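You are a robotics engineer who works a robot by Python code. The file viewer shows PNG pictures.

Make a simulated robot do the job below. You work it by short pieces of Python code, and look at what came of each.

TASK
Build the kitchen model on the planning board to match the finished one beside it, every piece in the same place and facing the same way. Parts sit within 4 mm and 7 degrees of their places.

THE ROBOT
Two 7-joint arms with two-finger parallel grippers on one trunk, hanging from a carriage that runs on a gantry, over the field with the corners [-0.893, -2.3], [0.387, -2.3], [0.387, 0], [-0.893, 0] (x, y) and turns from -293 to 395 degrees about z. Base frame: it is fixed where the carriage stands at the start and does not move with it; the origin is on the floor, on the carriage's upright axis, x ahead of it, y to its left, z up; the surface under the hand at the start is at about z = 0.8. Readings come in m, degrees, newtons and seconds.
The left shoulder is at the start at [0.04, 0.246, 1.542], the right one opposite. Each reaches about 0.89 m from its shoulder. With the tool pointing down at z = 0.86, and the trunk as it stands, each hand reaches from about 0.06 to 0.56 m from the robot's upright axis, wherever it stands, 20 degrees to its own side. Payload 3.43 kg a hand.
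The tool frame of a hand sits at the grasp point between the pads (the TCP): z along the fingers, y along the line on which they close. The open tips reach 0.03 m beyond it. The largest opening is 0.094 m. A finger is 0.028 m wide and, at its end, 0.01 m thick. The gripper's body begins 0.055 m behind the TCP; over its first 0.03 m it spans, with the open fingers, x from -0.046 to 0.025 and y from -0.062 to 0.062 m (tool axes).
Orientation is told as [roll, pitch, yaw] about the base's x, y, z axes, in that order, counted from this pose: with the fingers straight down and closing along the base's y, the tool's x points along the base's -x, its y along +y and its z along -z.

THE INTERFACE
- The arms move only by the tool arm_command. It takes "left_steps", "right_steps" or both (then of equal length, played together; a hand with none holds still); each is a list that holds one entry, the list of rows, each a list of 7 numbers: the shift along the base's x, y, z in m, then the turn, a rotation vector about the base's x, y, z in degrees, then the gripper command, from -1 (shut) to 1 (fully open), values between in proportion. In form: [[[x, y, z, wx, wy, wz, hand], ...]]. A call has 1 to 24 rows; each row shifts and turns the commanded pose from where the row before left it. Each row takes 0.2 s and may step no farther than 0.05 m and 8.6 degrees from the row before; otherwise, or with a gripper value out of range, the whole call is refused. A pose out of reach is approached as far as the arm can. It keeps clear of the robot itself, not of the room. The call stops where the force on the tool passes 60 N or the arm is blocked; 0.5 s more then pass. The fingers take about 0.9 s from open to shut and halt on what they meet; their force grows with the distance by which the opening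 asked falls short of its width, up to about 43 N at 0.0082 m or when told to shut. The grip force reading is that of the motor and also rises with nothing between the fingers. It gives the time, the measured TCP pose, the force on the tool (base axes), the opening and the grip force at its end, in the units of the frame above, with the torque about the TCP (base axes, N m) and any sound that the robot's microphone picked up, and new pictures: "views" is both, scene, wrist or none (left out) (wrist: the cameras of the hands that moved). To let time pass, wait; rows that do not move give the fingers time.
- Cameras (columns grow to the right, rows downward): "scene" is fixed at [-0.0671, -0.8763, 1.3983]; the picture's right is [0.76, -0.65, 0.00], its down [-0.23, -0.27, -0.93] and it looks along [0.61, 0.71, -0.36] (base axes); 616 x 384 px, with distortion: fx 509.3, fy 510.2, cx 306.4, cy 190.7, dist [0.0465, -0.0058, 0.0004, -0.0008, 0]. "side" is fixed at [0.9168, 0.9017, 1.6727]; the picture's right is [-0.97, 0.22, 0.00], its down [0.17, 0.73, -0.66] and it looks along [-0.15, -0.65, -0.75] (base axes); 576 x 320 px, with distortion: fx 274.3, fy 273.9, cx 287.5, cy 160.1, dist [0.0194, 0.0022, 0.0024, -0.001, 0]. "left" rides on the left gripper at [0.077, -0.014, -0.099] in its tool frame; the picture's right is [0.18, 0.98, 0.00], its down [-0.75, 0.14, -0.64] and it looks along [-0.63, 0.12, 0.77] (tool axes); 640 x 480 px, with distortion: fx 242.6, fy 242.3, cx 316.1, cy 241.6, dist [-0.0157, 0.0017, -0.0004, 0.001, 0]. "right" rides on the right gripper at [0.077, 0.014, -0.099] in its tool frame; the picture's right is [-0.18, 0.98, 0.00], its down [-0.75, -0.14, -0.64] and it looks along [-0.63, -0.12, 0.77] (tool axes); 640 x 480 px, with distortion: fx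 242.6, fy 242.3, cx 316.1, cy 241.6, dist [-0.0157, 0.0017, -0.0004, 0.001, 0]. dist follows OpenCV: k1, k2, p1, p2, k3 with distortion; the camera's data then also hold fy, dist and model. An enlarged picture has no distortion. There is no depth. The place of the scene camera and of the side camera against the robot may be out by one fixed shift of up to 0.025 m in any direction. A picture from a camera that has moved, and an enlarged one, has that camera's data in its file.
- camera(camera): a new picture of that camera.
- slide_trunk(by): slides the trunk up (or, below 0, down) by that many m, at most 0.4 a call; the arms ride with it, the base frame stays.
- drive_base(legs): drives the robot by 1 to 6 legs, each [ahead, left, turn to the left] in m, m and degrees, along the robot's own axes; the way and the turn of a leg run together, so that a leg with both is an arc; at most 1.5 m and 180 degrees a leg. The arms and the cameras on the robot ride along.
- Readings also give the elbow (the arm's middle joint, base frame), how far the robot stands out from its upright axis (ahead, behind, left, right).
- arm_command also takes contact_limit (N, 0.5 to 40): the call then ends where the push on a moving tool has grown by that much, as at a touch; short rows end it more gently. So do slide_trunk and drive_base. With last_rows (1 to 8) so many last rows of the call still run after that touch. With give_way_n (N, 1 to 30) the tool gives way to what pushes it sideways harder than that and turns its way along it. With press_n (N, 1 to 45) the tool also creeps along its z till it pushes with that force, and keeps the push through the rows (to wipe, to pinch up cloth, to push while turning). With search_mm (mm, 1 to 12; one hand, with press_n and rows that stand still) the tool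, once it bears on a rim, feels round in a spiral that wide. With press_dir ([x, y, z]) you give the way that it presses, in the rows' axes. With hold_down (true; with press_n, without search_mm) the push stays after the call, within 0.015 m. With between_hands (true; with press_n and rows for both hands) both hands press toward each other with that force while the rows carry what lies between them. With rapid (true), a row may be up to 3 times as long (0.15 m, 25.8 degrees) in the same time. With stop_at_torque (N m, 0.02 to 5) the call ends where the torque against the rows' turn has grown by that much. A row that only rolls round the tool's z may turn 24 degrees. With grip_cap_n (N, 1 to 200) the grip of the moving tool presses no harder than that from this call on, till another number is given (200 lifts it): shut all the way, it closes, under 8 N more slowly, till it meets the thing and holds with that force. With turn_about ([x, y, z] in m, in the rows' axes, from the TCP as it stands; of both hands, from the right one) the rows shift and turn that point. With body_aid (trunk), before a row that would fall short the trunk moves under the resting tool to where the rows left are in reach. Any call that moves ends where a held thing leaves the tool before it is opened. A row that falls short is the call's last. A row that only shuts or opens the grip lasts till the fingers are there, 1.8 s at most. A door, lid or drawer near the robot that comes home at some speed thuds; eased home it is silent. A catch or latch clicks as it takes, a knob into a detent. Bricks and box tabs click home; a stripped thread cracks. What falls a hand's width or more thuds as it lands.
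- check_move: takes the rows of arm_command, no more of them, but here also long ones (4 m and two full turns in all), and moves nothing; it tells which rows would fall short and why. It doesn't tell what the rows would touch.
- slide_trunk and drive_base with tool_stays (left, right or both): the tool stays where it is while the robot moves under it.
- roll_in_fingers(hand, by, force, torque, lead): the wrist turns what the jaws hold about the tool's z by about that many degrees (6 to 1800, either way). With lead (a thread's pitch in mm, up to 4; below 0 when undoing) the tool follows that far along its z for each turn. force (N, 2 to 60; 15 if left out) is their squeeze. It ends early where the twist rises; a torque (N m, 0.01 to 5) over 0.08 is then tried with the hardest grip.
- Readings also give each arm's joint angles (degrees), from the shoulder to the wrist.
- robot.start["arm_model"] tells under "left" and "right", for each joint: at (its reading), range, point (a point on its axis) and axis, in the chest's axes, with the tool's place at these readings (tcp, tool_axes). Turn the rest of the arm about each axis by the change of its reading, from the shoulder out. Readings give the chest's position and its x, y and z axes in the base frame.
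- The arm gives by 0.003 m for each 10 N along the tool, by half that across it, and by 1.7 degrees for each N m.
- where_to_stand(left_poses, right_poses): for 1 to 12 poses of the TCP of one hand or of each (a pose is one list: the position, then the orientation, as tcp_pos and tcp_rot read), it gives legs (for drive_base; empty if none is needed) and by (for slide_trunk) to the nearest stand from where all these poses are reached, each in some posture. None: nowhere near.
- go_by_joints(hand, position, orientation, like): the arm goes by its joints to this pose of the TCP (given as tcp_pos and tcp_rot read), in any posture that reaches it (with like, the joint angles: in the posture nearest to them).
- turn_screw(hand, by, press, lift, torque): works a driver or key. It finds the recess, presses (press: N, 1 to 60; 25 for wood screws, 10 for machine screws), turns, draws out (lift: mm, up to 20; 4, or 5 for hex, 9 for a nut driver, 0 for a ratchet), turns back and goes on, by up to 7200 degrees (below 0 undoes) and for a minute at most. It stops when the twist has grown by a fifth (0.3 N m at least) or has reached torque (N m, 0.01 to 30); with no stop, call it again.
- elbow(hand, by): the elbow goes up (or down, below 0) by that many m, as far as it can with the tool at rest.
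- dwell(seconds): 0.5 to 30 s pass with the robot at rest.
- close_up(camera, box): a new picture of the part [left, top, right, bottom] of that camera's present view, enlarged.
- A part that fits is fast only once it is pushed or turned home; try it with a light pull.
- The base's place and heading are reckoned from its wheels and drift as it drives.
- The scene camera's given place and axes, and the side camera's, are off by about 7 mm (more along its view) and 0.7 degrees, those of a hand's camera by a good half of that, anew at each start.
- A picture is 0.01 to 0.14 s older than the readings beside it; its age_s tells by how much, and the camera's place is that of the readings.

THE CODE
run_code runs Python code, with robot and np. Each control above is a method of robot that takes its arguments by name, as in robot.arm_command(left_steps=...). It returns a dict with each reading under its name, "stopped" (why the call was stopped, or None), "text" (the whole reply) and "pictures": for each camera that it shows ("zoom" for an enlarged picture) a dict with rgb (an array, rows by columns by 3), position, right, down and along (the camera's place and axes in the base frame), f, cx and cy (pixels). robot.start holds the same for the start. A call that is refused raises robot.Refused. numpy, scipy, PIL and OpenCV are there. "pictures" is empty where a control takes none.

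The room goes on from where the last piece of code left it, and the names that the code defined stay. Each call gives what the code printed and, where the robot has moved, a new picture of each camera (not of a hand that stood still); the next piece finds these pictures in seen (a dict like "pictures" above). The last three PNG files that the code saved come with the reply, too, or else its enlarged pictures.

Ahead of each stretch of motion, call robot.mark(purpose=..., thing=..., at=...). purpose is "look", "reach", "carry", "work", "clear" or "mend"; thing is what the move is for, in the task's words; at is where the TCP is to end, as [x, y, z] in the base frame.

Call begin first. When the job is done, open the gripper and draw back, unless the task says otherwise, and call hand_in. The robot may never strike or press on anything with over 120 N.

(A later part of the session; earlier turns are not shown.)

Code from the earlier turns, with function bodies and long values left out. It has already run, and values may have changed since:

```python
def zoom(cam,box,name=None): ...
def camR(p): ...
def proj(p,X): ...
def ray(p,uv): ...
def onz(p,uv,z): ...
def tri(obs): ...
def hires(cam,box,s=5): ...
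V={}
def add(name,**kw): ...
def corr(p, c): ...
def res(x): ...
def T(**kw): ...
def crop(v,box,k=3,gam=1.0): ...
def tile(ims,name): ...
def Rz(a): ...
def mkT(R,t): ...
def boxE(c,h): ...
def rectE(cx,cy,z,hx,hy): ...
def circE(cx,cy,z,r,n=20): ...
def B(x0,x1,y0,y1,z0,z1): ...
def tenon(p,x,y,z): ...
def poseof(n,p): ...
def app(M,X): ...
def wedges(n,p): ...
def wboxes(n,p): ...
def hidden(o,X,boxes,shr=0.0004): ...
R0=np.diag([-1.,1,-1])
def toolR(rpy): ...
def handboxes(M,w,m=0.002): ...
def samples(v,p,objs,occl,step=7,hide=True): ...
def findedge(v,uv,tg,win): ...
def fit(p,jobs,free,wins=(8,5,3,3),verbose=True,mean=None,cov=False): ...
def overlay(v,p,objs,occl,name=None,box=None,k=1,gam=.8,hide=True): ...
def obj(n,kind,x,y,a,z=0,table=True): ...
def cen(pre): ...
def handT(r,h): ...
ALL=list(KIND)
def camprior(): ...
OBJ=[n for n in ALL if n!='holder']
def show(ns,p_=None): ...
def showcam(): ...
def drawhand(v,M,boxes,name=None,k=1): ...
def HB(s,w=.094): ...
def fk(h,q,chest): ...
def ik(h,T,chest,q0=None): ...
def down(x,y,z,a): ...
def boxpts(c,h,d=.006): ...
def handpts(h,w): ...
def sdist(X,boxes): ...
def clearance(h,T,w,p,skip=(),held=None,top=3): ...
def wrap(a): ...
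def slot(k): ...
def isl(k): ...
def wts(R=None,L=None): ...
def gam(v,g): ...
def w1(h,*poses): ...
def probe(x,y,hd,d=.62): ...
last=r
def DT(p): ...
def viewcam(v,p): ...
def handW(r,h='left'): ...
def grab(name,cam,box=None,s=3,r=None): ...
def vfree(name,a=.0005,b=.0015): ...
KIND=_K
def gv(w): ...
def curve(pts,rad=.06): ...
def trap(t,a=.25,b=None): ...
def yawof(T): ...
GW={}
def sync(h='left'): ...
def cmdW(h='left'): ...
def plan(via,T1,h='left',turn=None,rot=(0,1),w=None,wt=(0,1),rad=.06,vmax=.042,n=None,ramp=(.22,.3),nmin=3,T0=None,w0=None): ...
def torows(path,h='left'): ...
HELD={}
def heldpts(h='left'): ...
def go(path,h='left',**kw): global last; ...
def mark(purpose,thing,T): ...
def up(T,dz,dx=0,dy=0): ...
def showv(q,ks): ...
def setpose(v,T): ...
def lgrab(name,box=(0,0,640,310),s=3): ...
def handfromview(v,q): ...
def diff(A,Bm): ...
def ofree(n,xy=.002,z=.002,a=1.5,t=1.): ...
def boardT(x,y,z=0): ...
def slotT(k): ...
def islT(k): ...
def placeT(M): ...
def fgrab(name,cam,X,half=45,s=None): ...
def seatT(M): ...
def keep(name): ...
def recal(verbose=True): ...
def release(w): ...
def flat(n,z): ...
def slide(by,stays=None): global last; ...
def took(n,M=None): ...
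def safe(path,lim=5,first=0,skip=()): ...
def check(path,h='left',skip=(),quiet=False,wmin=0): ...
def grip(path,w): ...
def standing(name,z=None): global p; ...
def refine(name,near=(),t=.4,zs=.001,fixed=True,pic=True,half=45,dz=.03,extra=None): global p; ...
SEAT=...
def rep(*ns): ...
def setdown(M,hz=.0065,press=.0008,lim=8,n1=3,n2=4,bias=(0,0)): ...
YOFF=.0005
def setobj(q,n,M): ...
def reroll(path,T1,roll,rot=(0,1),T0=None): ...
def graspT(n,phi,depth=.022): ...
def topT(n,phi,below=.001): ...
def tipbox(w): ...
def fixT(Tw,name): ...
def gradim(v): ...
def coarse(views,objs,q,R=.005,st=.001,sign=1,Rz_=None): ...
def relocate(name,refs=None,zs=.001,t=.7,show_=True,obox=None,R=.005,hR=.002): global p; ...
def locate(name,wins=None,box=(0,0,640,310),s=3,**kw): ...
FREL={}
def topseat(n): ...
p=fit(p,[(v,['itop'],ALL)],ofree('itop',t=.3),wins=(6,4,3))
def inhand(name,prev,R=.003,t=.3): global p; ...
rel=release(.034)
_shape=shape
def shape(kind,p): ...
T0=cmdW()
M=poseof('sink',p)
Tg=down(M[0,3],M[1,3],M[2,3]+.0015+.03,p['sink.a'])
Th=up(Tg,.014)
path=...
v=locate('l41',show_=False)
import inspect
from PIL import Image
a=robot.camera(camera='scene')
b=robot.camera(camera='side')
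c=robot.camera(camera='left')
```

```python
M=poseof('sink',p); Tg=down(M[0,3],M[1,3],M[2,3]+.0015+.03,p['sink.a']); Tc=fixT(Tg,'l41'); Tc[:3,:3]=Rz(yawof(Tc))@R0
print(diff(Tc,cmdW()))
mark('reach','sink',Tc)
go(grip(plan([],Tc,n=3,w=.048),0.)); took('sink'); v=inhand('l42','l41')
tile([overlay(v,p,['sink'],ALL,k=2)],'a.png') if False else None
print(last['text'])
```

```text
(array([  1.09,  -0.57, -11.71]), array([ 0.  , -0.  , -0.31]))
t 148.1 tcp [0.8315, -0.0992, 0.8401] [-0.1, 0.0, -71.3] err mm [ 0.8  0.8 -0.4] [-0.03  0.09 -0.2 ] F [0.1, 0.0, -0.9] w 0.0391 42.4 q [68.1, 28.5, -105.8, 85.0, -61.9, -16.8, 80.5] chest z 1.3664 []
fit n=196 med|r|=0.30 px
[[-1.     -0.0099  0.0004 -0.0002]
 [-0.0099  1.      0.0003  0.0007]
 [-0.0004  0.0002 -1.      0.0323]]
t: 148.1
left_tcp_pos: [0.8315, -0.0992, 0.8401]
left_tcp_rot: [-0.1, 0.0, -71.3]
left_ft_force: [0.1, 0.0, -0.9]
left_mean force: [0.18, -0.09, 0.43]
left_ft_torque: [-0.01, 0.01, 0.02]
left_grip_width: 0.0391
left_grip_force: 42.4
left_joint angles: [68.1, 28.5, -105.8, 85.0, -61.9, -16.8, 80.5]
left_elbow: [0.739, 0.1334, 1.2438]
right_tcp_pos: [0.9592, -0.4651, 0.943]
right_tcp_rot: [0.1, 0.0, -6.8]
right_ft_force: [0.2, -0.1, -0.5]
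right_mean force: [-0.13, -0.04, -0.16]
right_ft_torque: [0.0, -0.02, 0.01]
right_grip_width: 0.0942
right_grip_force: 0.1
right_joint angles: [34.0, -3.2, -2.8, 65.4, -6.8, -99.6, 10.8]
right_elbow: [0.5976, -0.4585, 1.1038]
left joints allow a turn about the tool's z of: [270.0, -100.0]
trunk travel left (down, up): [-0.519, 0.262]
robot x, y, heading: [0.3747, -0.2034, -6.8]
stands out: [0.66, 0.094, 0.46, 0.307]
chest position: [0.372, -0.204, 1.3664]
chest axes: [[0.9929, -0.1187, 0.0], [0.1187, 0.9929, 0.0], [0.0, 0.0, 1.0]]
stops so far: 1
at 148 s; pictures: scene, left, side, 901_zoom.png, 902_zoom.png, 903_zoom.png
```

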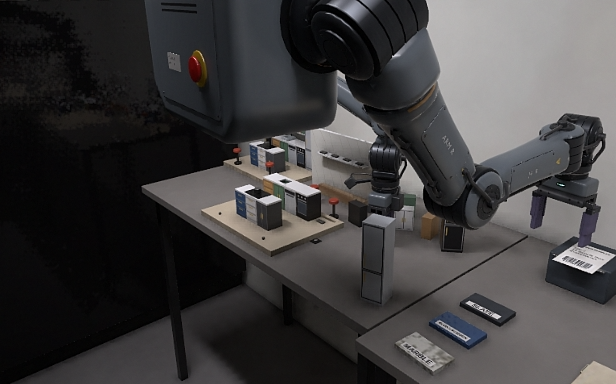

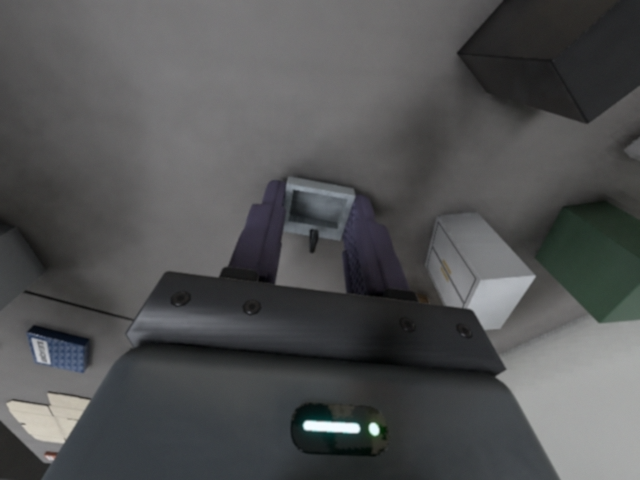

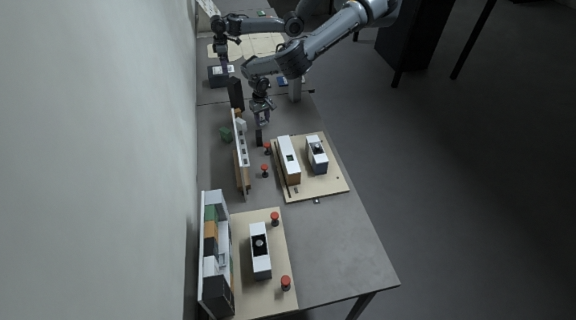

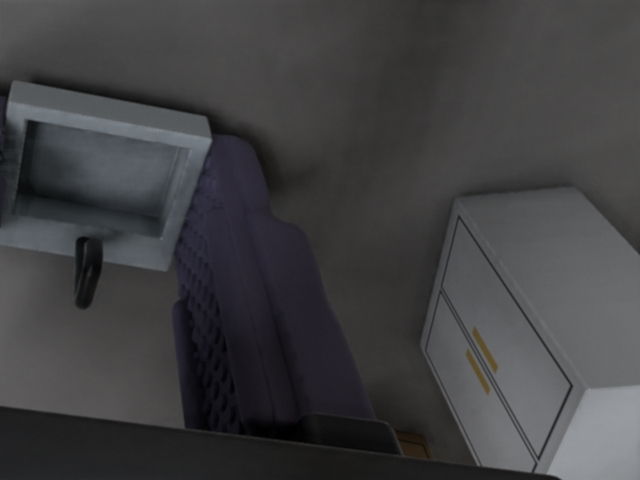

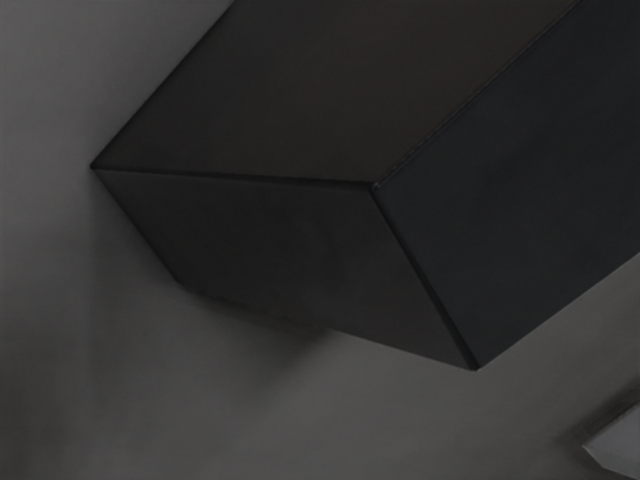

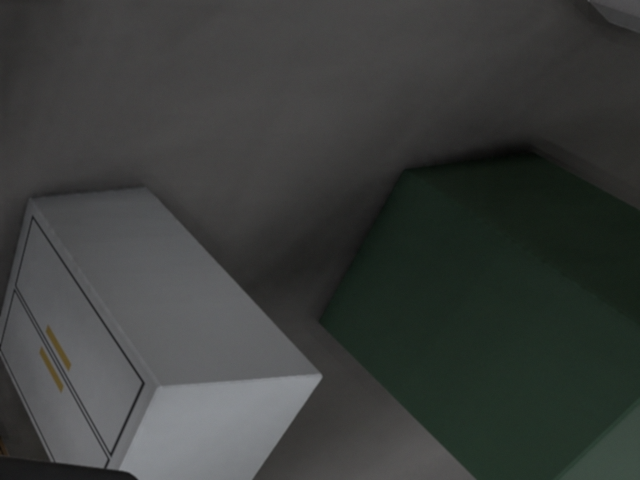

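```python
SEAT['sink']=lambda: poseof('ltop',p)@mkT(np.eye(3),[0,p['pitch']/2,p['topt']+.0005])
Ts=placeT(SEAT['sink']()); Th=up(Ts,.017); print(Th[:3,3],yawof(Th))
T0=cmdW()
path=plan([[T0[0,3]-.003,T0[1,3],.965],[Th[0,3],Th[1,3]-.01,.975]],Th,rot=(.15,.8),rad=.07)
print(safe(path,first=2))
for T,w in path: print(np.round(T[:3,3],3),round(yawof(T),1))
```

```text
[0.7716 0.2253 0.9414] 0.4917489225445
15 rows: table 12; table 24; table 49; wwhite 61; wblack 78; wall 79; ltop 74; ltop 50; ltop 47; ltop 48; ltop 48; ltop 44; ltop 33; ltop 22; ltop 18;
every row is in reach
True
[ 0.829 -0.099  0.847] -71.4
[ 0.829 -0.099  0.865] -71.4
[ 0.828 -0.099  0.895] -69.4
[ 0.826 -0.092  0.933] -61.6
[ 0.821 -0.064  0.96 ] -53.2
[ 0.814 -0.026  0.967] -44.9
[0.807 0.013 0.969] -36.5
[0.8   0.052 0.97 ] -28.1
[0.793 0.091 0.971] -19.7
[0.786 0.131 0.972] -11.4
[0.78  0.169 0.973] -3.1
[0.775 0.199 0.968] 0.5
[0.772 0.218 0.957] 0.5
[0.772 0.224 0.946] 0.5
[0.772 0.225 0.941] 0.5
at 148 s; pictures: scene, side
```

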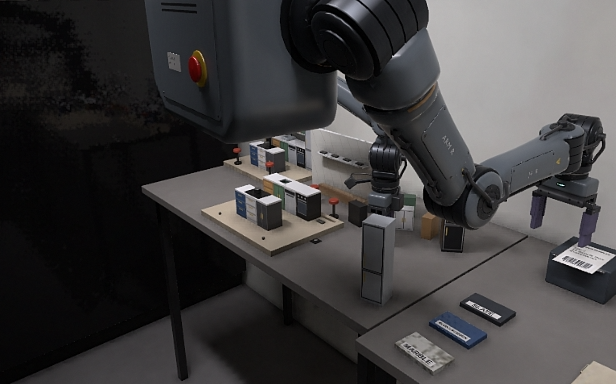

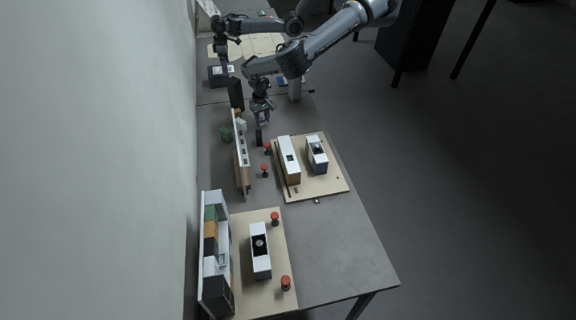

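```python
mark('carry','sink',Ts)
go(path); locate('l43'); refine('l43',['ltop']); rep('sink','ltop')
```

```text
t 151.6 tcp [0.7743, 0.225, 0.9414] [0.1, -0.3, 0.5] err mm [3.1 0.6 0.6] [ 0.06 -0.14 -0.26] F [0.1, -0.7, 0.1] w 0.0391 42.9 q [75.3, 81.3, -103.6, 106.6, -63.3, -10.1, 120.4] chest z 1.3677 []
fit n=1000 med|r|=0.60 px
hand - command [2.1  0.03 0.01] [-0.01 -0.06 -0.11]
fit n=154 med|r|=0.17 px
held - expected [-0.1  -0.01  0.31] [ 0.06 -0.15 -0.07]
fit n=1415 med|r|=0.45 px
hand - command [ 2.13 -0.03  0.1 ] [ 0.   -0.03 -0.1 ]
sink - seat [ 2.1  -0.01 17.16] [ 0.06 -0.26 -0.19]
ltop - seat [0.1  0.44 0.2 ] [ 0.03 -0.19  0.17]
at 152 s; pictures: scene, left, side, a.png, b.png
```

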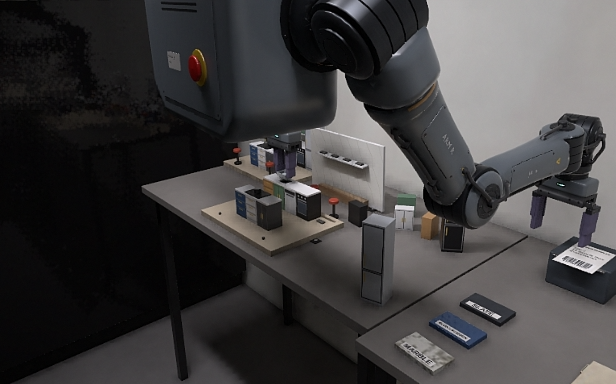

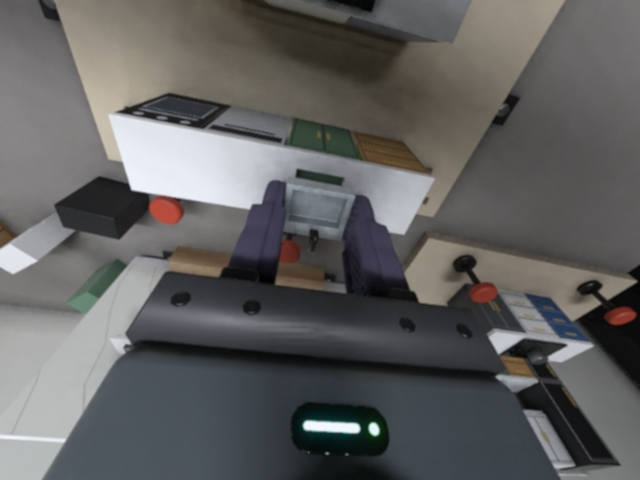

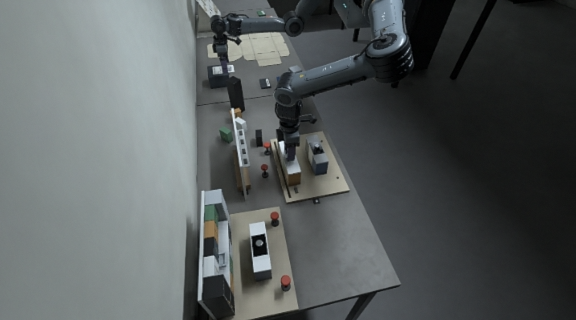

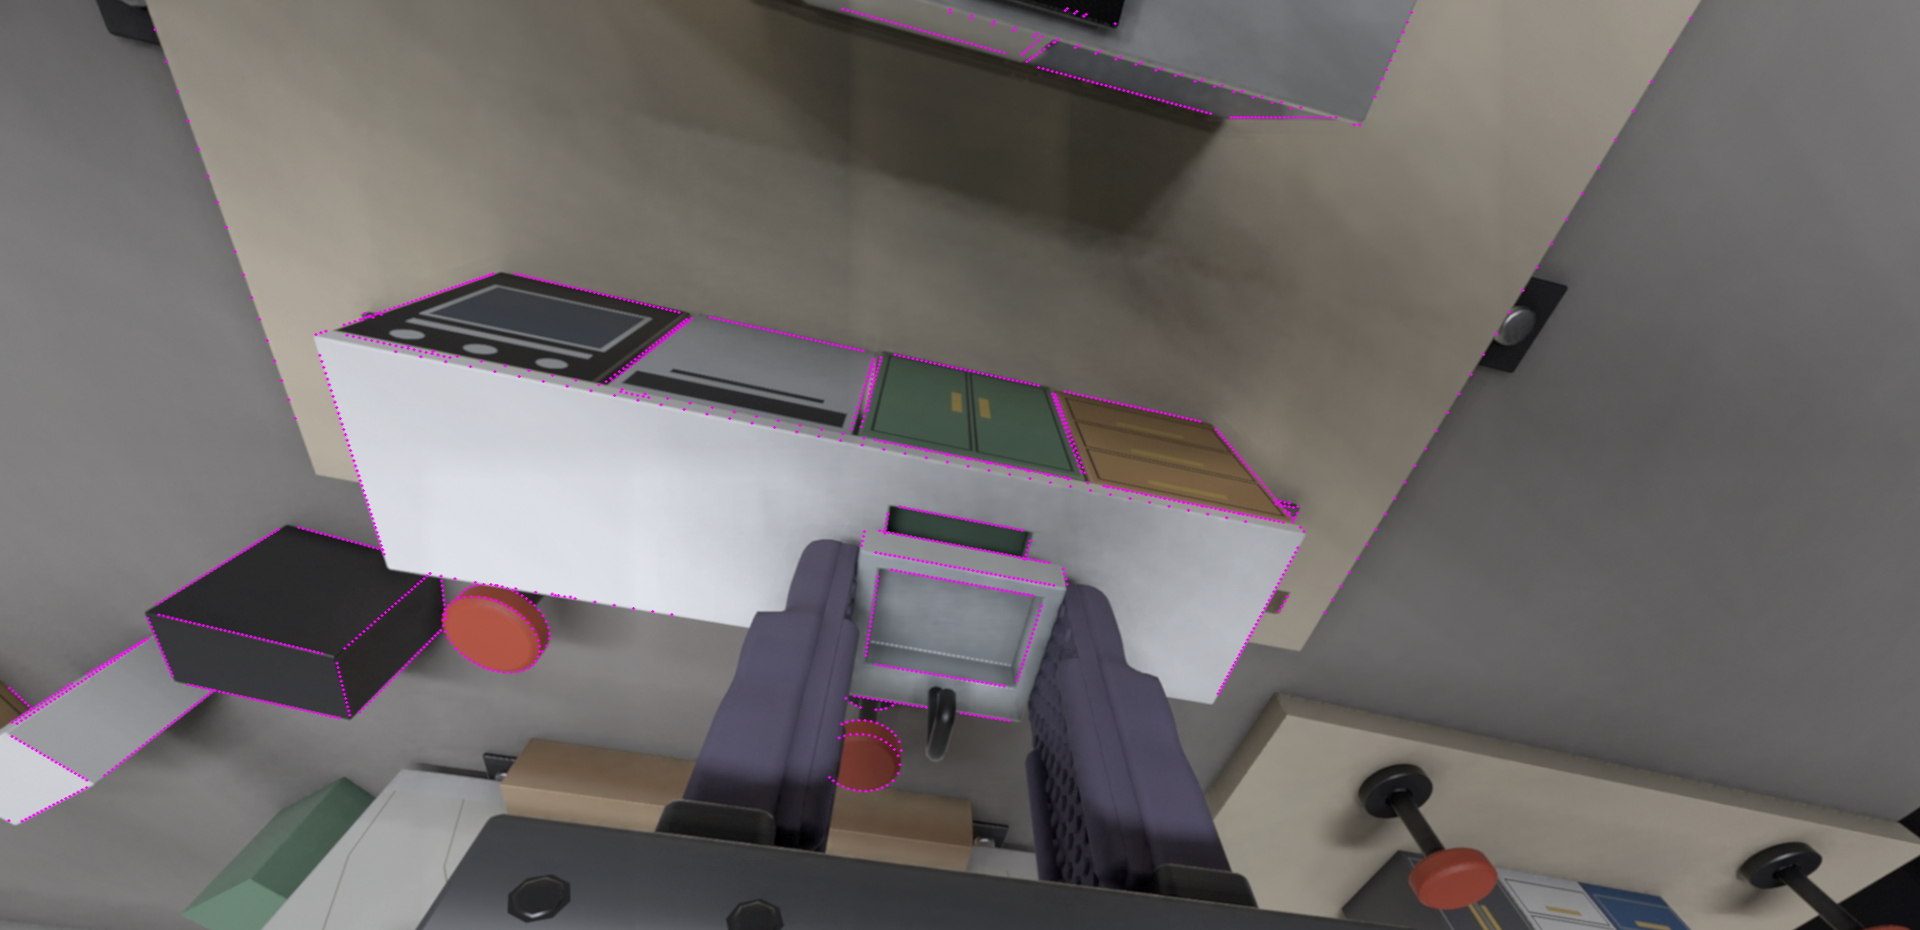

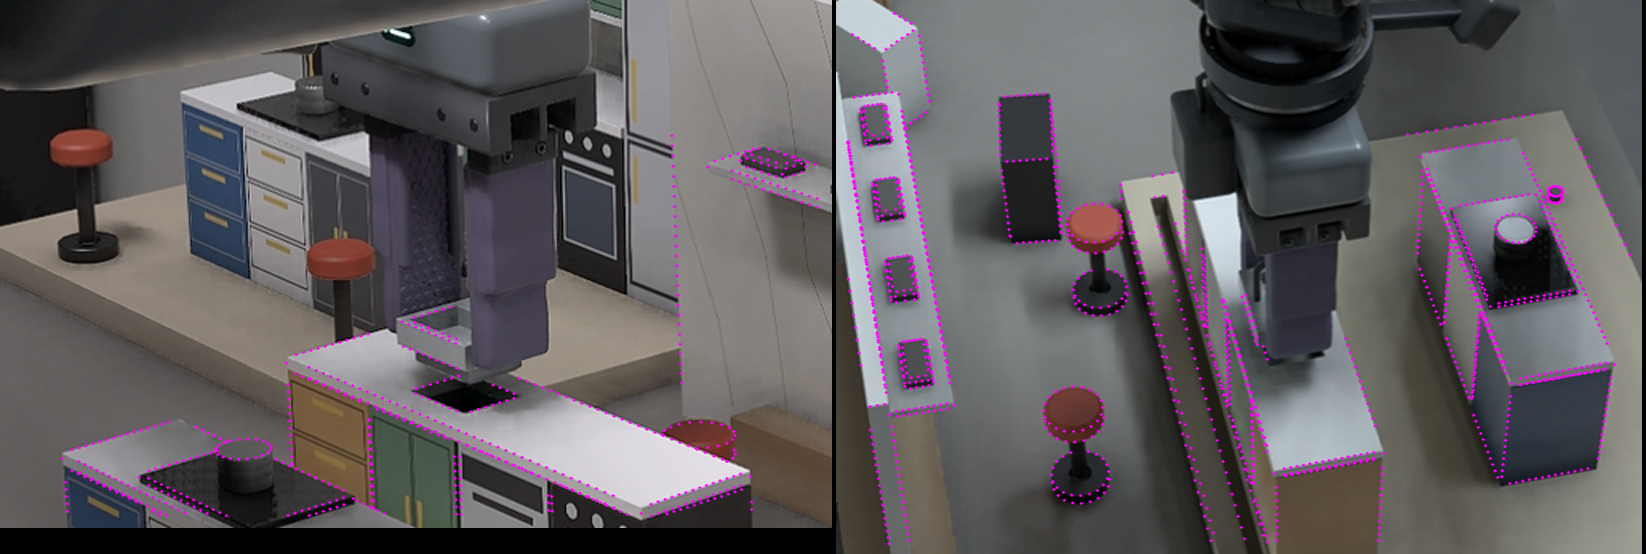

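```python
setdown(SEAT['sink'](),hz=.0105,press=.0012,lim=6,n1=2,n2=5)
locate('l44'); refine('l44',['ltop']); rep('sink','ltop')
```

```text
t: 153.2
left_tcp_pos: [0.7696, 0.2255, 0.9308]
left_tcp_rot: [0.1, -0.3, 1.0]
left_ft_force: [1.7, 0.4, 0.2]
left_ft_torque: [-0.04, -0.08, 0.0]
left_grip_width: 0.0391
left_grip_force: 43.6
left_joint angles: [73.5, 81.1, -104.0, 106.3, -61.2, -10.8, 120.5]
left_elbow: [0.5546, 0.3578, 1.3354]
right_tcp_pos: [0.9593, -0.4651, 0.9431]
right_tcp_rot: [0.1, 0.0, -6.8]
right_ft_force: [-0.2, 0.5, -0.2]
right_ft_torque: [-0.01, -0.03, 0.0]
right_grip_width: 0.0942
right_grip_force: 0.1
right_joint angles: [34.0, -3.2, -2.8, 65.2, -6.8, -99.4, 10.8]
right_elbow: [0.5997, -0.4597, 1.1034]
left joints allow a turn about the tool's z of: [290.0, -50.0]
trunk travel left (down, up): [-0.52, 0.261]
robot x, y, heading: [0.3747, -0.2034, -6.8]
stands out: [0.66, 0.094, 0.644, 0.307]
chest position: [0.3719, -0.203, 1.3676]
chest axes: [[0.9929, -0.1187, 0.0001], [0.1187, 0.9929, 0.0], [-0.0001, 0.0, 1.0]]
stops so far: 1
stopped in row 6 (left hand): the force on the tool changed by as much as was asked; the commanded pose now lies on the row's line, as far along as the tool got
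t 153.2 tcp [0.7696, 0.2255, 0.9308] [0.1, -0.3, 1.0] err mm [0. 0. 0.] [0. 0. 0.] F [1.7, 0.4, 0.2] w 0.0391 43.6 q [73.5, 81.1, -104.0, 106.3, -61.2, -10.8, 120.5] chest z 1.3676 []
fit n=968 med|r|=1.12 px
hand - command [ 1.06 -0.94 -1.51] [-0.22  0.58  0.06]
fit n=155 med|r|=0.20 px
held - expected [ 0.16  0.03 -0.18] [ 0.06 -0.16  0.08]
fit n=1291 med|r|=0.60 px
hand - command [ 0.11 -1.4  -1.5 ] [-0.1   0.22  0.12]
sink - seat [-0.28 -0.06  5.27] [ 0.   -0.16 -0.09]
ltop - seat [-0.91  0.23  0.23] [ 0.03 -0.19  0.56]
at 153 s; pictures: scene, left, side, a.png, b.png
```

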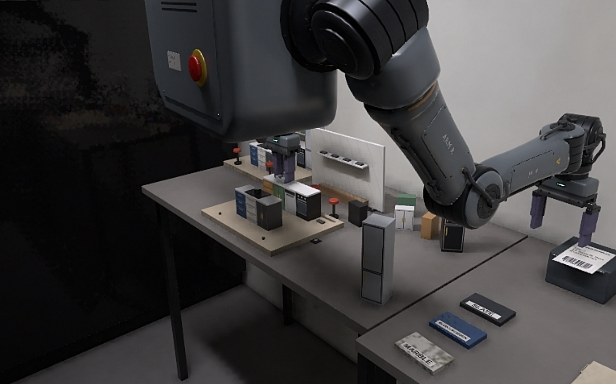

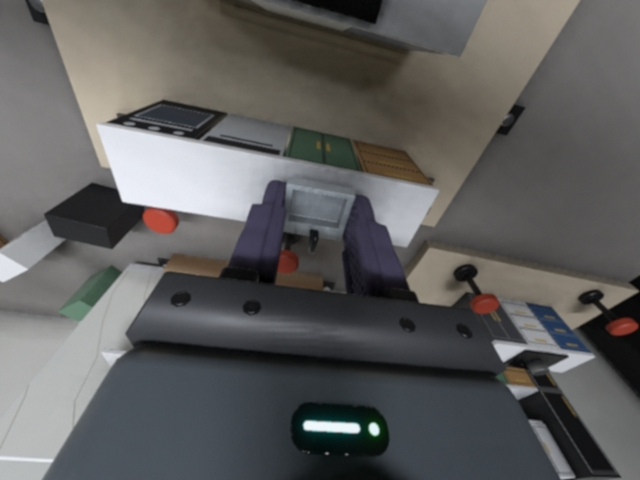

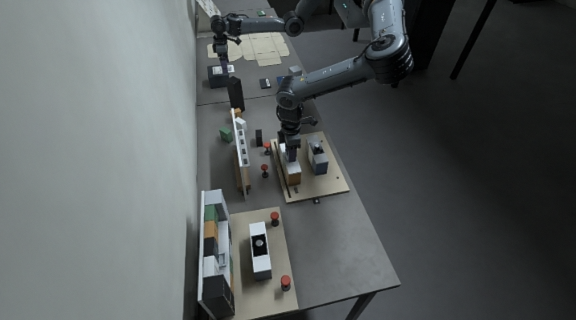

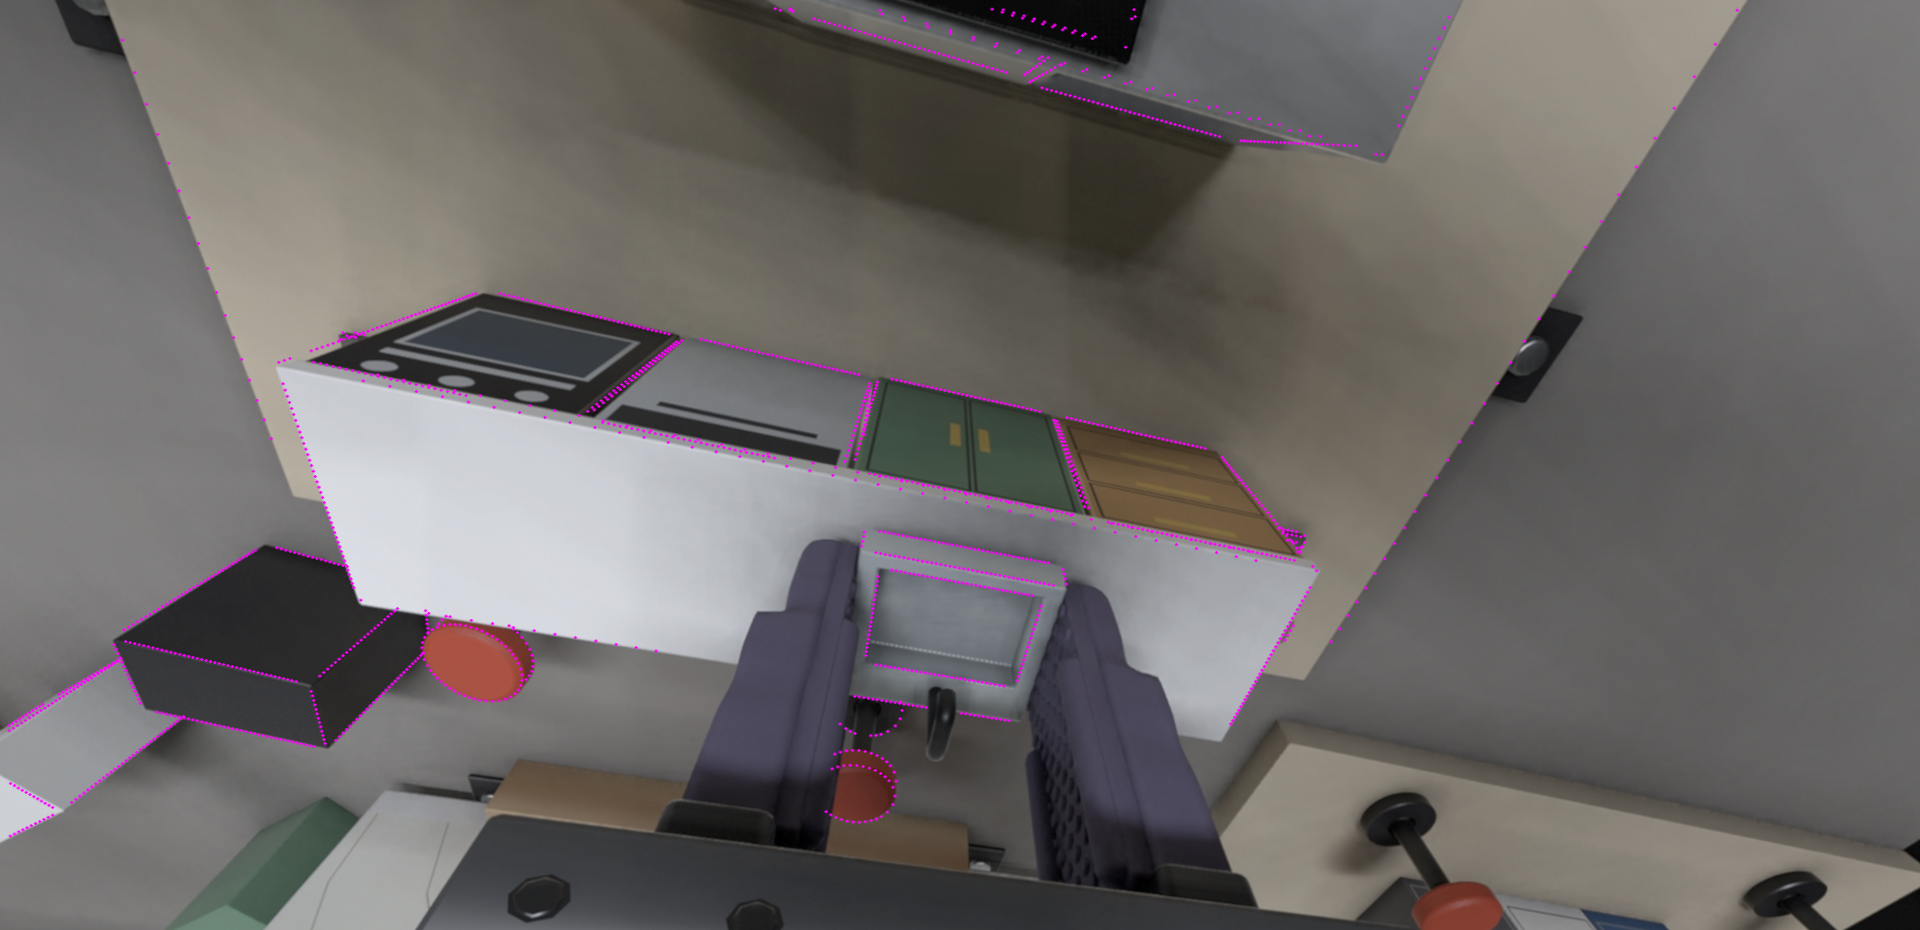

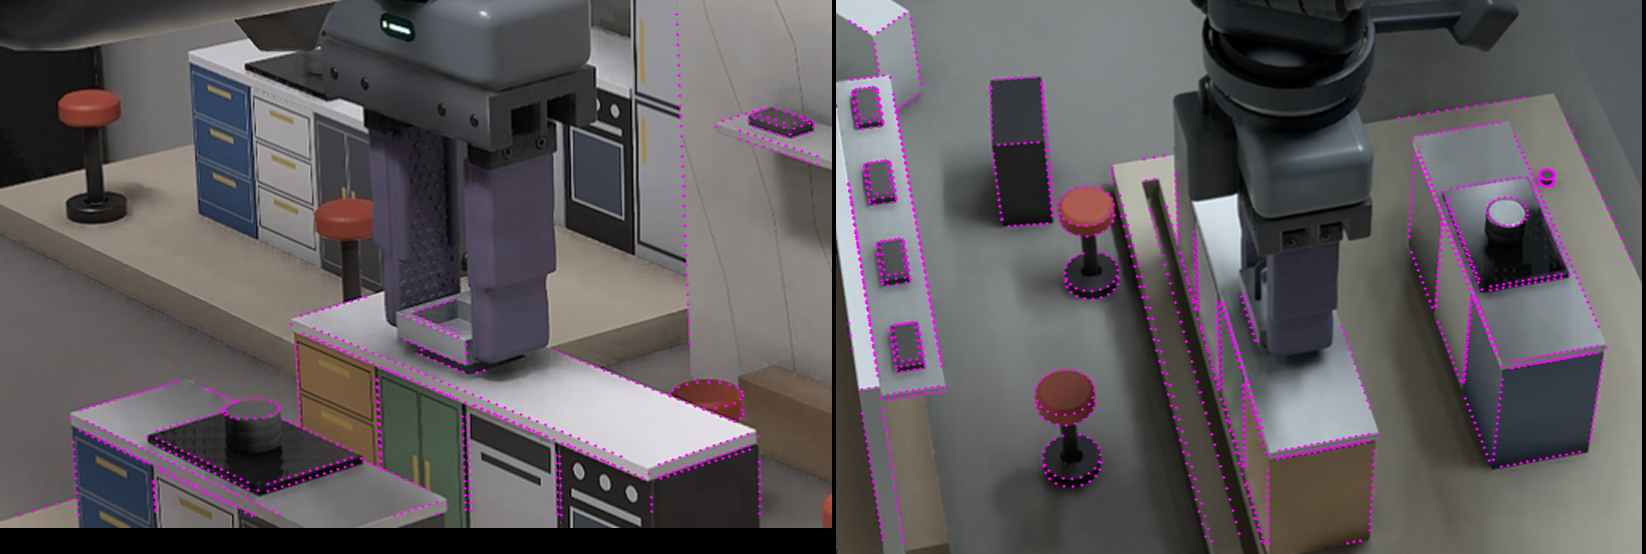

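```python
ex={}
for k in ['green','orange','dish','oven']: ex.update(ofree(k,xy=.001,z=.0003,a=1,t=.5))
ex.update(ofree('ltop',xy=.002,z=.0005,a=1,t=.5))
p0=dict(p)
refine('l44',['ltop','green','orange','dish','oven'],extra=ex,half=50,dz=-.02); rep('sink','ltop','green','orange','dish','oven')
v=V['l44']; 
import PIL
img=overlay(v,p,OBJ,ALL,k=3)
print(type(img), getattr(img,'size',None))
```

```text
fit n=1677 med|r|=0.41 px
hand - command [-0.54 -1.36 -1.36] [-0.05  0.02  0.14]
sink - seat [-0.41 -0.14  5.36] [ 0.06  0.1  -0.04]
ltop - seat [-1.32  0.35  0.36] [ 0.01 -0.63  0.55]
green - seat [-0.68  0.55  0.28] [-0.18 -0.1   0.34]
orange - seat [-0.7  -0.12  0.4 ] [ 0.23 -0.22  0.13]
dish - seat [-0.03  0.37  0.35] [ 0.04  0.07 -0.13]
oven - seat [0.19 0.76 0.4 ] [-0.42 -0.35 -0.81]
<class 'numpy.ndarray'> 48211200
at 153 s; pictures: b.png
```

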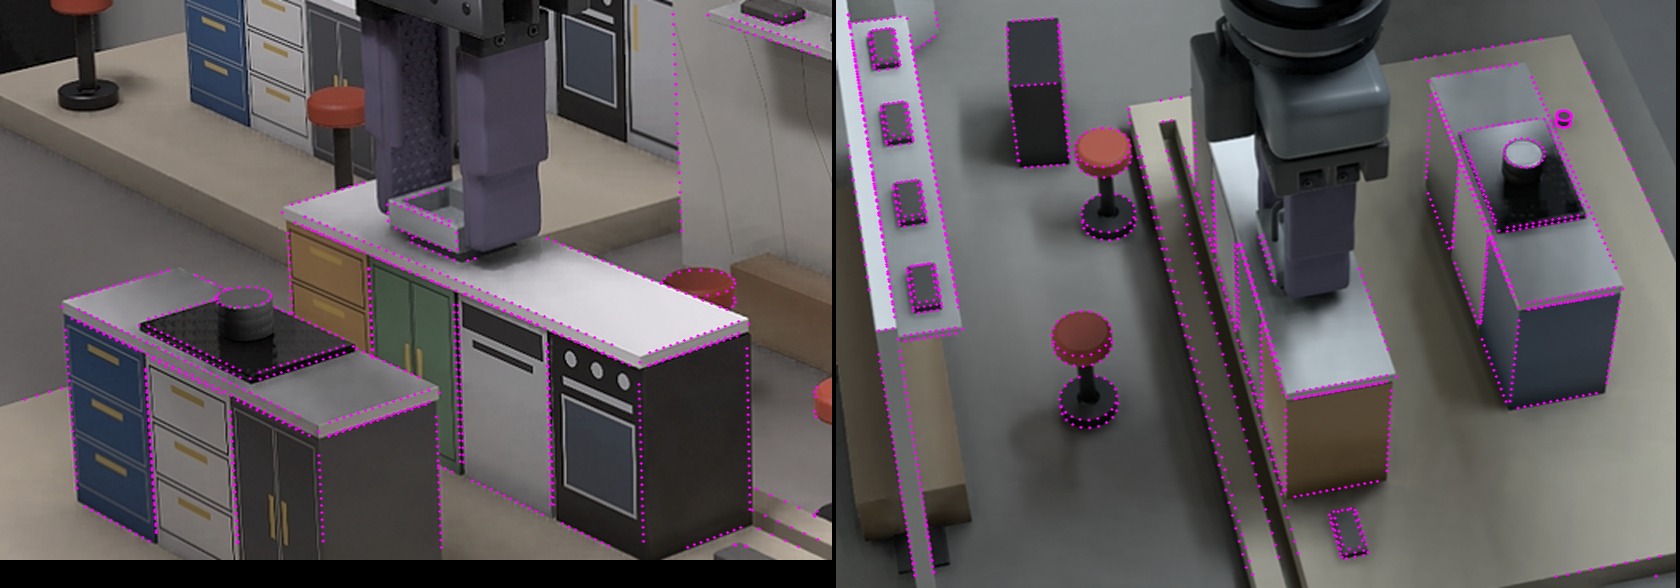

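```python
T0=cmdW(); A=up(T0,-.001,.0017,0); B=up(A,-.0052)
go(plan([],A,n=2)+plan([],B,n=3,T0=A,ramp=(.01,.5)),contact_limit=7)
locate('l45'); refine('l45',['ltop','green','orange']); rep('sink','ltop','green','orange')
```

```text
t 154.8 tcp [0.7706, 0.2256, 0.9247] [0.2, 0.1, 0.9] err mm [-0.7  0.1  0.1] [ 0.09  0.4  -0.1 ] F [-0.3, -1.1, 3.1] w 0.0391 43.2 q [72.9, 80.3, -104.2, 105.1, -60.7, -10.5, 120.2] chest z 1.3677 []
Traceback (most recent call last):
  File "code99", line 4, in <module>
    locate('l45'); refine('l45',['ltop','green','orange']); rep('sink','ltop','green','orange')
    ~~~~~~^^^^^^^
TypeError: 'numpy.ndarray' object is not callable
at 155 s; pictures: scene, left, side, 944_zoom.png, 945_zoom.png, 946_zoom.png
```

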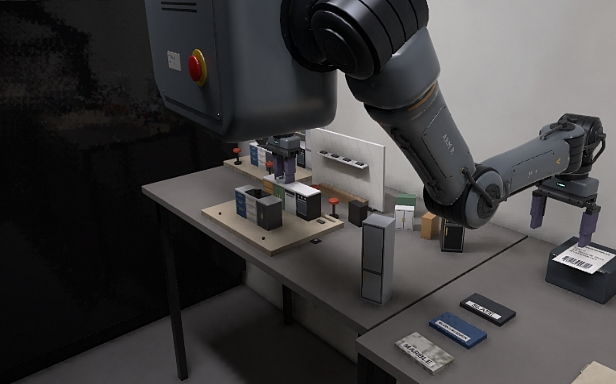

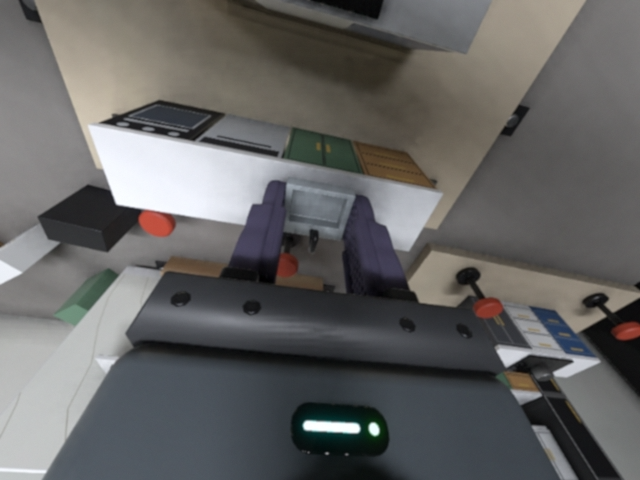

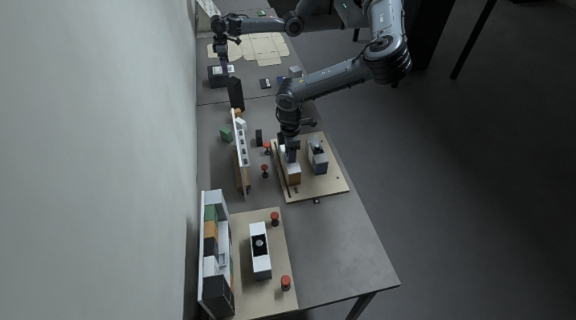

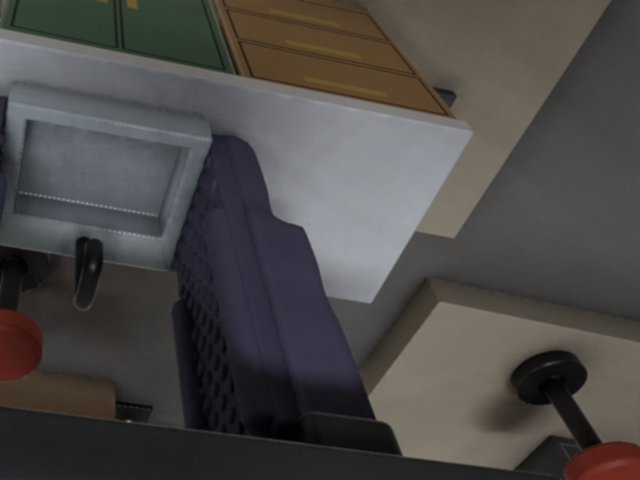

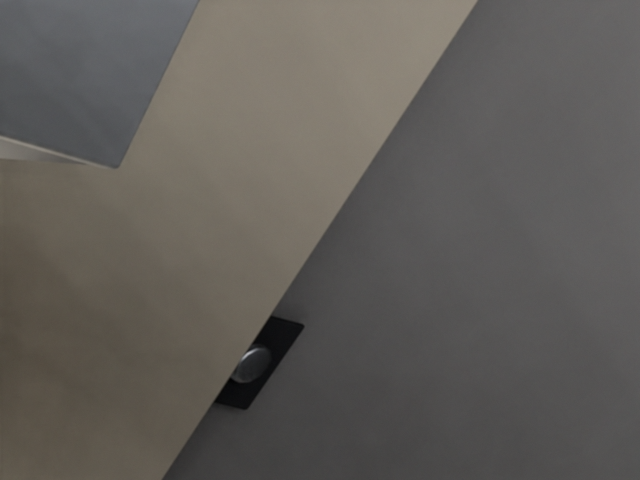

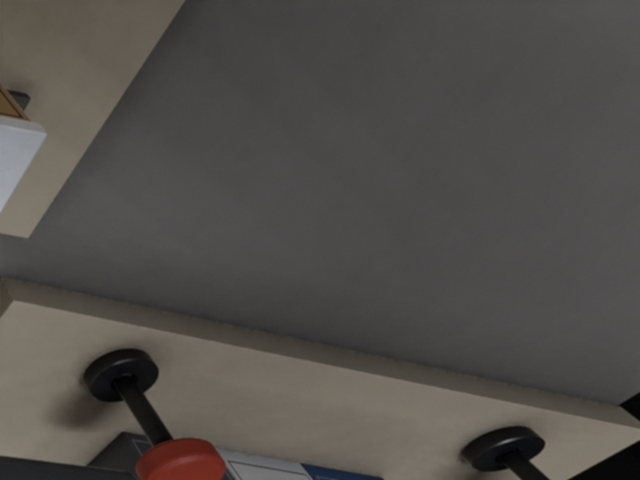

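```python
import dis, types
def uses(fn,seen_=None):
    out=set(fn.__code__.co_names)
    for c in fn.__code__.co_consts:
        if isinstance(c,types.CodeType): out|=set(c.co_names)
    return out
G_=globals()
for nm,fn in list(G_.items()):
    if isinstance(fn,types.FunctionType) and fn.__globals__ is G_:
        u=[x for x in uses(fn) if isinstance(G_.get(x),np.ndarray)]
        if u: print(nm,u)
import traceback
try: locate('l45')
except Exception: traceback.print_exc()
```

```text
proj ['T']
corr ['T']
boxE ['_ed', '_sg']
tenon ['B']
shape ['B']
app ['T']
toolR ['R0']
handboxes ['B']
fit ['T']
HB ['B']
fk ['T']
ik ['T']
down ['R0']
handpts ['B']
probe ['cur']
DT ['BASEPT']
plan ['T']
torows ['T']
go ['T']
handfromview ['T']
setpose ['T', 'MOUNT']
diff ['T']
setobj ['T']
keep ['MOUNT', 'T']
recal ['MOUNT', 'T']
took ['Tg']
reroll ['T']
tipbox ['B']
_shape ['B']
Traceback (most recent call last):
  File "code100", line 14, in <module>
    try: locate('l45')
         ~~~~~~^^^^^^^
  File "<string>", line 37, in locate
  File "<string>", line 6, in lgrab
  File "<string>", line 17, in grab
  File "<string>", line 83, in handboxes
TypeError: 'numpy.ndarray' object is not callable
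at 155 s; pictures: 953_zoom.png, 954_zoom.png, 955_zoom.png
```

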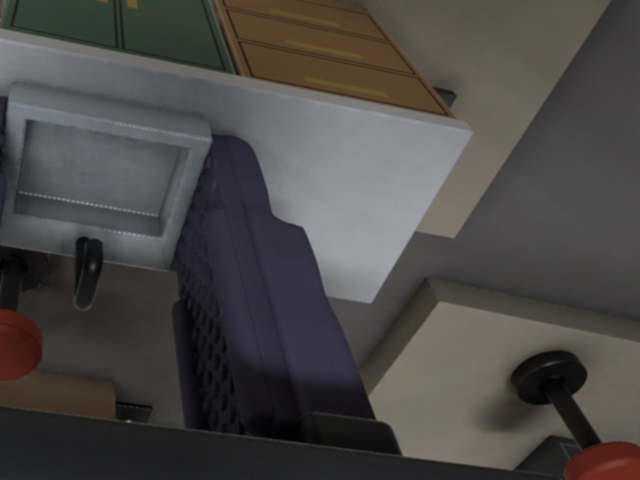

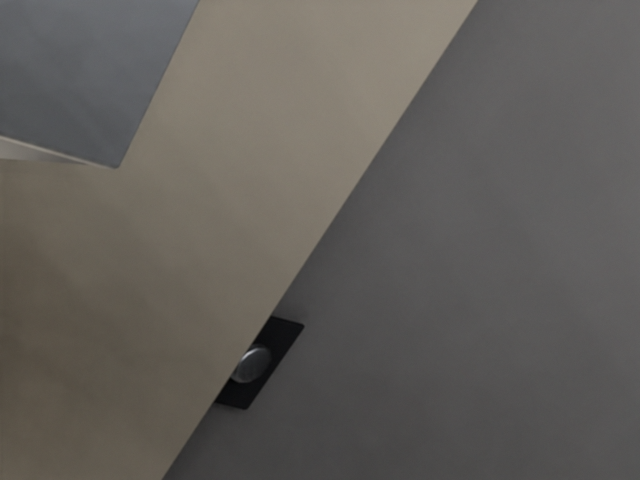

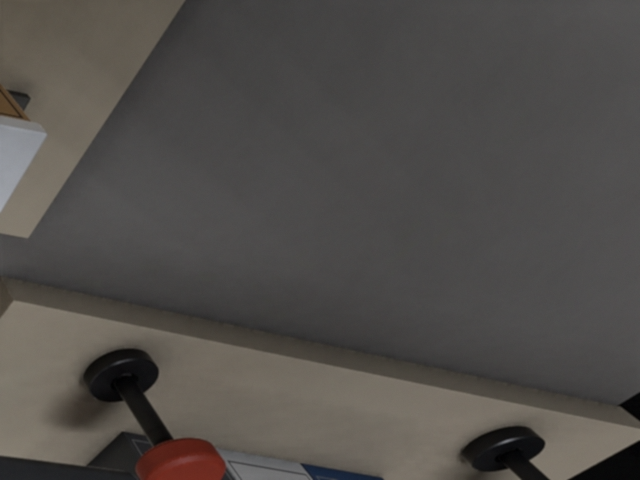

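```python
print(V['l44']['hands'][:2])
def brief(fn):
    out=[]
    for i in dis.get_instructions(fn):
        if i.opname in('RESUME','PUSH_NULL','CACHE','NOP'): continue
        out.append(i.argrepr if i.argrepr else i.opname+('%s'%i.arg if i.arg is not None else ''))
    return ' '.join(out)
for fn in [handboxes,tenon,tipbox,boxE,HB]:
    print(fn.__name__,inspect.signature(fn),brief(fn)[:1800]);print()
```

```text
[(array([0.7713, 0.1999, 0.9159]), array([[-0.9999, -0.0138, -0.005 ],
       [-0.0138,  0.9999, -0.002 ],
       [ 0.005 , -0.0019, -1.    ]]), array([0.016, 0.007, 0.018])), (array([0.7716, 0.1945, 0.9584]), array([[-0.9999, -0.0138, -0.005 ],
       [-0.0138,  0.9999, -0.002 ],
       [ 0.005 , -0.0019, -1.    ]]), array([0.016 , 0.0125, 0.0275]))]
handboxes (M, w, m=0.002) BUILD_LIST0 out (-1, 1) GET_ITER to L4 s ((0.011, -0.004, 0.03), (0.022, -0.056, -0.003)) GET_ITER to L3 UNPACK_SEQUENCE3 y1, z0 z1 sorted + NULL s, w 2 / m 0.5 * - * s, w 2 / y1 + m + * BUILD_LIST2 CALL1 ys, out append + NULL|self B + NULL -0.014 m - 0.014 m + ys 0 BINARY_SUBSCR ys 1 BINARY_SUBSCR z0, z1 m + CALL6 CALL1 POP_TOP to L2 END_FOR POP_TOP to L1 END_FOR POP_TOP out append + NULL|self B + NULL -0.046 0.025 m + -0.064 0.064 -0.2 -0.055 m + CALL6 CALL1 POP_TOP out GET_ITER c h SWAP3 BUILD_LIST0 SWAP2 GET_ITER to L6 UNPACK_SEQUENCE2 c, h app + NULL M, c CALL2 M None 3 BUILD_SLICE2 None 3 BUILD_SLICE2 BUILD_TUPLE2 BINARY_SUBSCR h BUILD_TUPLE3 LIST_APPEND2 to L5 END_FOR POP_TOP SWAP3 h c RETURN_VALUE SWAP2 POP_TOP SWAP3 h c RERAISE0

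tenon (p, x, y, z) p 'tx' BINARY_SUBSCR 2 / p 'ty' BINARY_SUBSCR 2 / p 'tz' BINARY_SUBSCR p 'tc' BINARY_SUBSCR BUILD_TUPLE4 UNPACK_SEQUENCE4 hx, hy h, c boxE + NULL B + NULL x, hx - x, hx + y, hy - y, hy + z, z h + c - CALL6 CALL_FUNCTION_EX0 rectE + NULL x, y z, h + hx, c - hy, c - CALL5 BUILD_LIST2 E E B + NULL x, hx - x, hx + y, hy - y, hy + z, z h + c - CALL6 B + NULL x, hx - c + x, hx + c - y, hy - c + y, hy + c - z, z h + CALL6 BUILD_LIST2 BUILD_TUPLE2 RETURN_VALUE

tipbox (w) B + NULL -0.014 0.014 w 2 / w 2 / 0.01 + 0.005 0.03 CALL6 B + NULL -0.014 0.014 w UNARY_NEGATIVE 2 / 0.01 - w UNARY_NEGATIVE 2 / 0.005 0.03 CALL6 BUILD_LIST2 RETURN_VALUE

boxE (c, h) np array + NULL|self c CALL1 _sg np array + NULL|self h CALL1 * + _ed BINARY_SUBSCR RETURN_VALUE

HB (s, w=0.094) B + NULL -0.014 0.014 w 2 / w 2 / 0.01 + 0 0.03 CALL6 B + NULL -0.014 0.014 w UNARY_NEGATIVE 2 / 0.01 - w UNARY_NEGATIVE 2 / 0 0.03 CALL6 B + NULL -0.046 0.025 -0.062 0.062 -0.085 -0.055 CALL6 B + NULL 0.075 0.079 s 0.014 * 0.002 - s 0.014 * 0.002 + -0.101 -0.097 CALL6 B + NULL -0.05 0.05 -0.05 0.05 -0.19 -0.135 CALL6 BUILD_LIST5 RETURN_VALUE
at 155 s; pictures: none, as the robot has not moved
```

```python
def B(x0,x1,y0,y1,z0,z1): return (np.array([(x0+x1)/2,(y0+y1)/2,(z0+z1)/2]),np.abs(np.array([(x1-x0)/2,(y1-y0)/2,(z1-z0)/2])))
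def gl(code):
    s={i.argval for i in dis.get_instructions(code) if i.opname=='LOAD_GLOBAL'}
    for c_ in code.co_consts:
        if isinstance(c_,types.CodeType): s|=gl(c_)
    return s
USED=set()
for nm,fn in list(G_.items()):
    if isinstance(fn,types.FunctionType) and fn.__globals__ is G_: USED|=gl(fn.__code__)
import builtins
print(sorted((x,type(G_[x]).__name__) for x in USED if x in G_ and not isinstance(G_[x],(types.FunctionType,types.ModuleType))))
print(sorted(x for x in USED if isinstance(G_.get(x),types.FunctionType)))
locate('l45'); refine('l45',['ltop','green','orange']); rep('sink','ltop','green','orange')
```

```text
[('ALL', 'list'), ('AM', 'dict'), ('BASEPT', 'ndarray'), ('CAL', 'list'), ('CAMS', 'list'), ('CMD', 'dict'), ('F0', 'dict'), ('GW', 'dict'), ('HELD', 'dict'), ('KIND', 'dict'), ('LP', 'list'), ('MOUNT', 'ndarray'), ('O', 'dict'), ('OBJ', 'list'), ('ONTABLE', 'set'), ('P', 'dict'), ('R0', 'ndarray'), ('RP2', 'list'), ('Rot', 'type'), ('SEAT', 'dict'), ('SZ', 'dict'), ('Tg', 'ndarray'), ('V', 'dict'), ('YOFF', 'float'), ('Z', 'dict'), ('_ed', 'ndarray'), ('_hc', 'dict'), ('_sg', 'ndarray'), ('cur', 'ndarray'), ('last', 'dict'), ('names', 'list'), ('p', 'dict'), ('robot', 'Robot'), ('seen', 'dict'), ('sig', 'dict')]
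['B', 'DT', 'Rz', '_check0', '_grab', '_shape', 'app', 'boardT', 'boxE', 'boxpts', 'camR', 'check', 'circE', 'clearance', 'cmdW', 'coarse', 'corr', 'curve', 'diff', 'down', 'fgrab', 'findedge', 'fit', 'fk', 'flat', 'gl', 'go', 'gradim', 'gv', 'handT', 'handW', 'handboxes', 'handfromview', 'handpts', 'heldpts', 'hidden', 'hires', 'least_squares', 'lgrab', 'map_coordinates', 'mkT', 'ofree', 'overlay', 'plan', 'poseof', 'proj', 'ray', 'rectE', 'relocate', 'samples', 'sdist', 'seatT', 'setobj', 'setpose', 'shape', 'sync', 'tenon', 'tile', 'toolR', 'torows', 'trap', 'up', 'vfree', 'viewcam', 'wboxes', 'wedges', 'wrap', 'yawof']
fit n=923 med|r|=0.52 px
hand - command [-1.19 -0.94 -0.58] [-0.13  0.17  0.12]
fit n=155 med|r|=0.36 px
held - expected [-0.96 -1.77  1.34] [ 0.03  0.6  -0.01]
fit n=1471 med|r|=0.45 px
hand - command [-1.01 -0.96 -0.64] [-0.14  0.23  0.11]
sink - seat [-0.27 -1.37  0.71] [0.   0.76 0.07]
ltop - seat [-0.98  0.33  0.26] [ 0.01 -0.63  0.41]
green - seat [-0.68  0.43  0.29] [-0.18 -0.11  0.12]
orange - seat [-0.59 -0.5   0.31] [ 0.23 -0.22  0.15]
at 155 s; pictures: a.png, b.png
```

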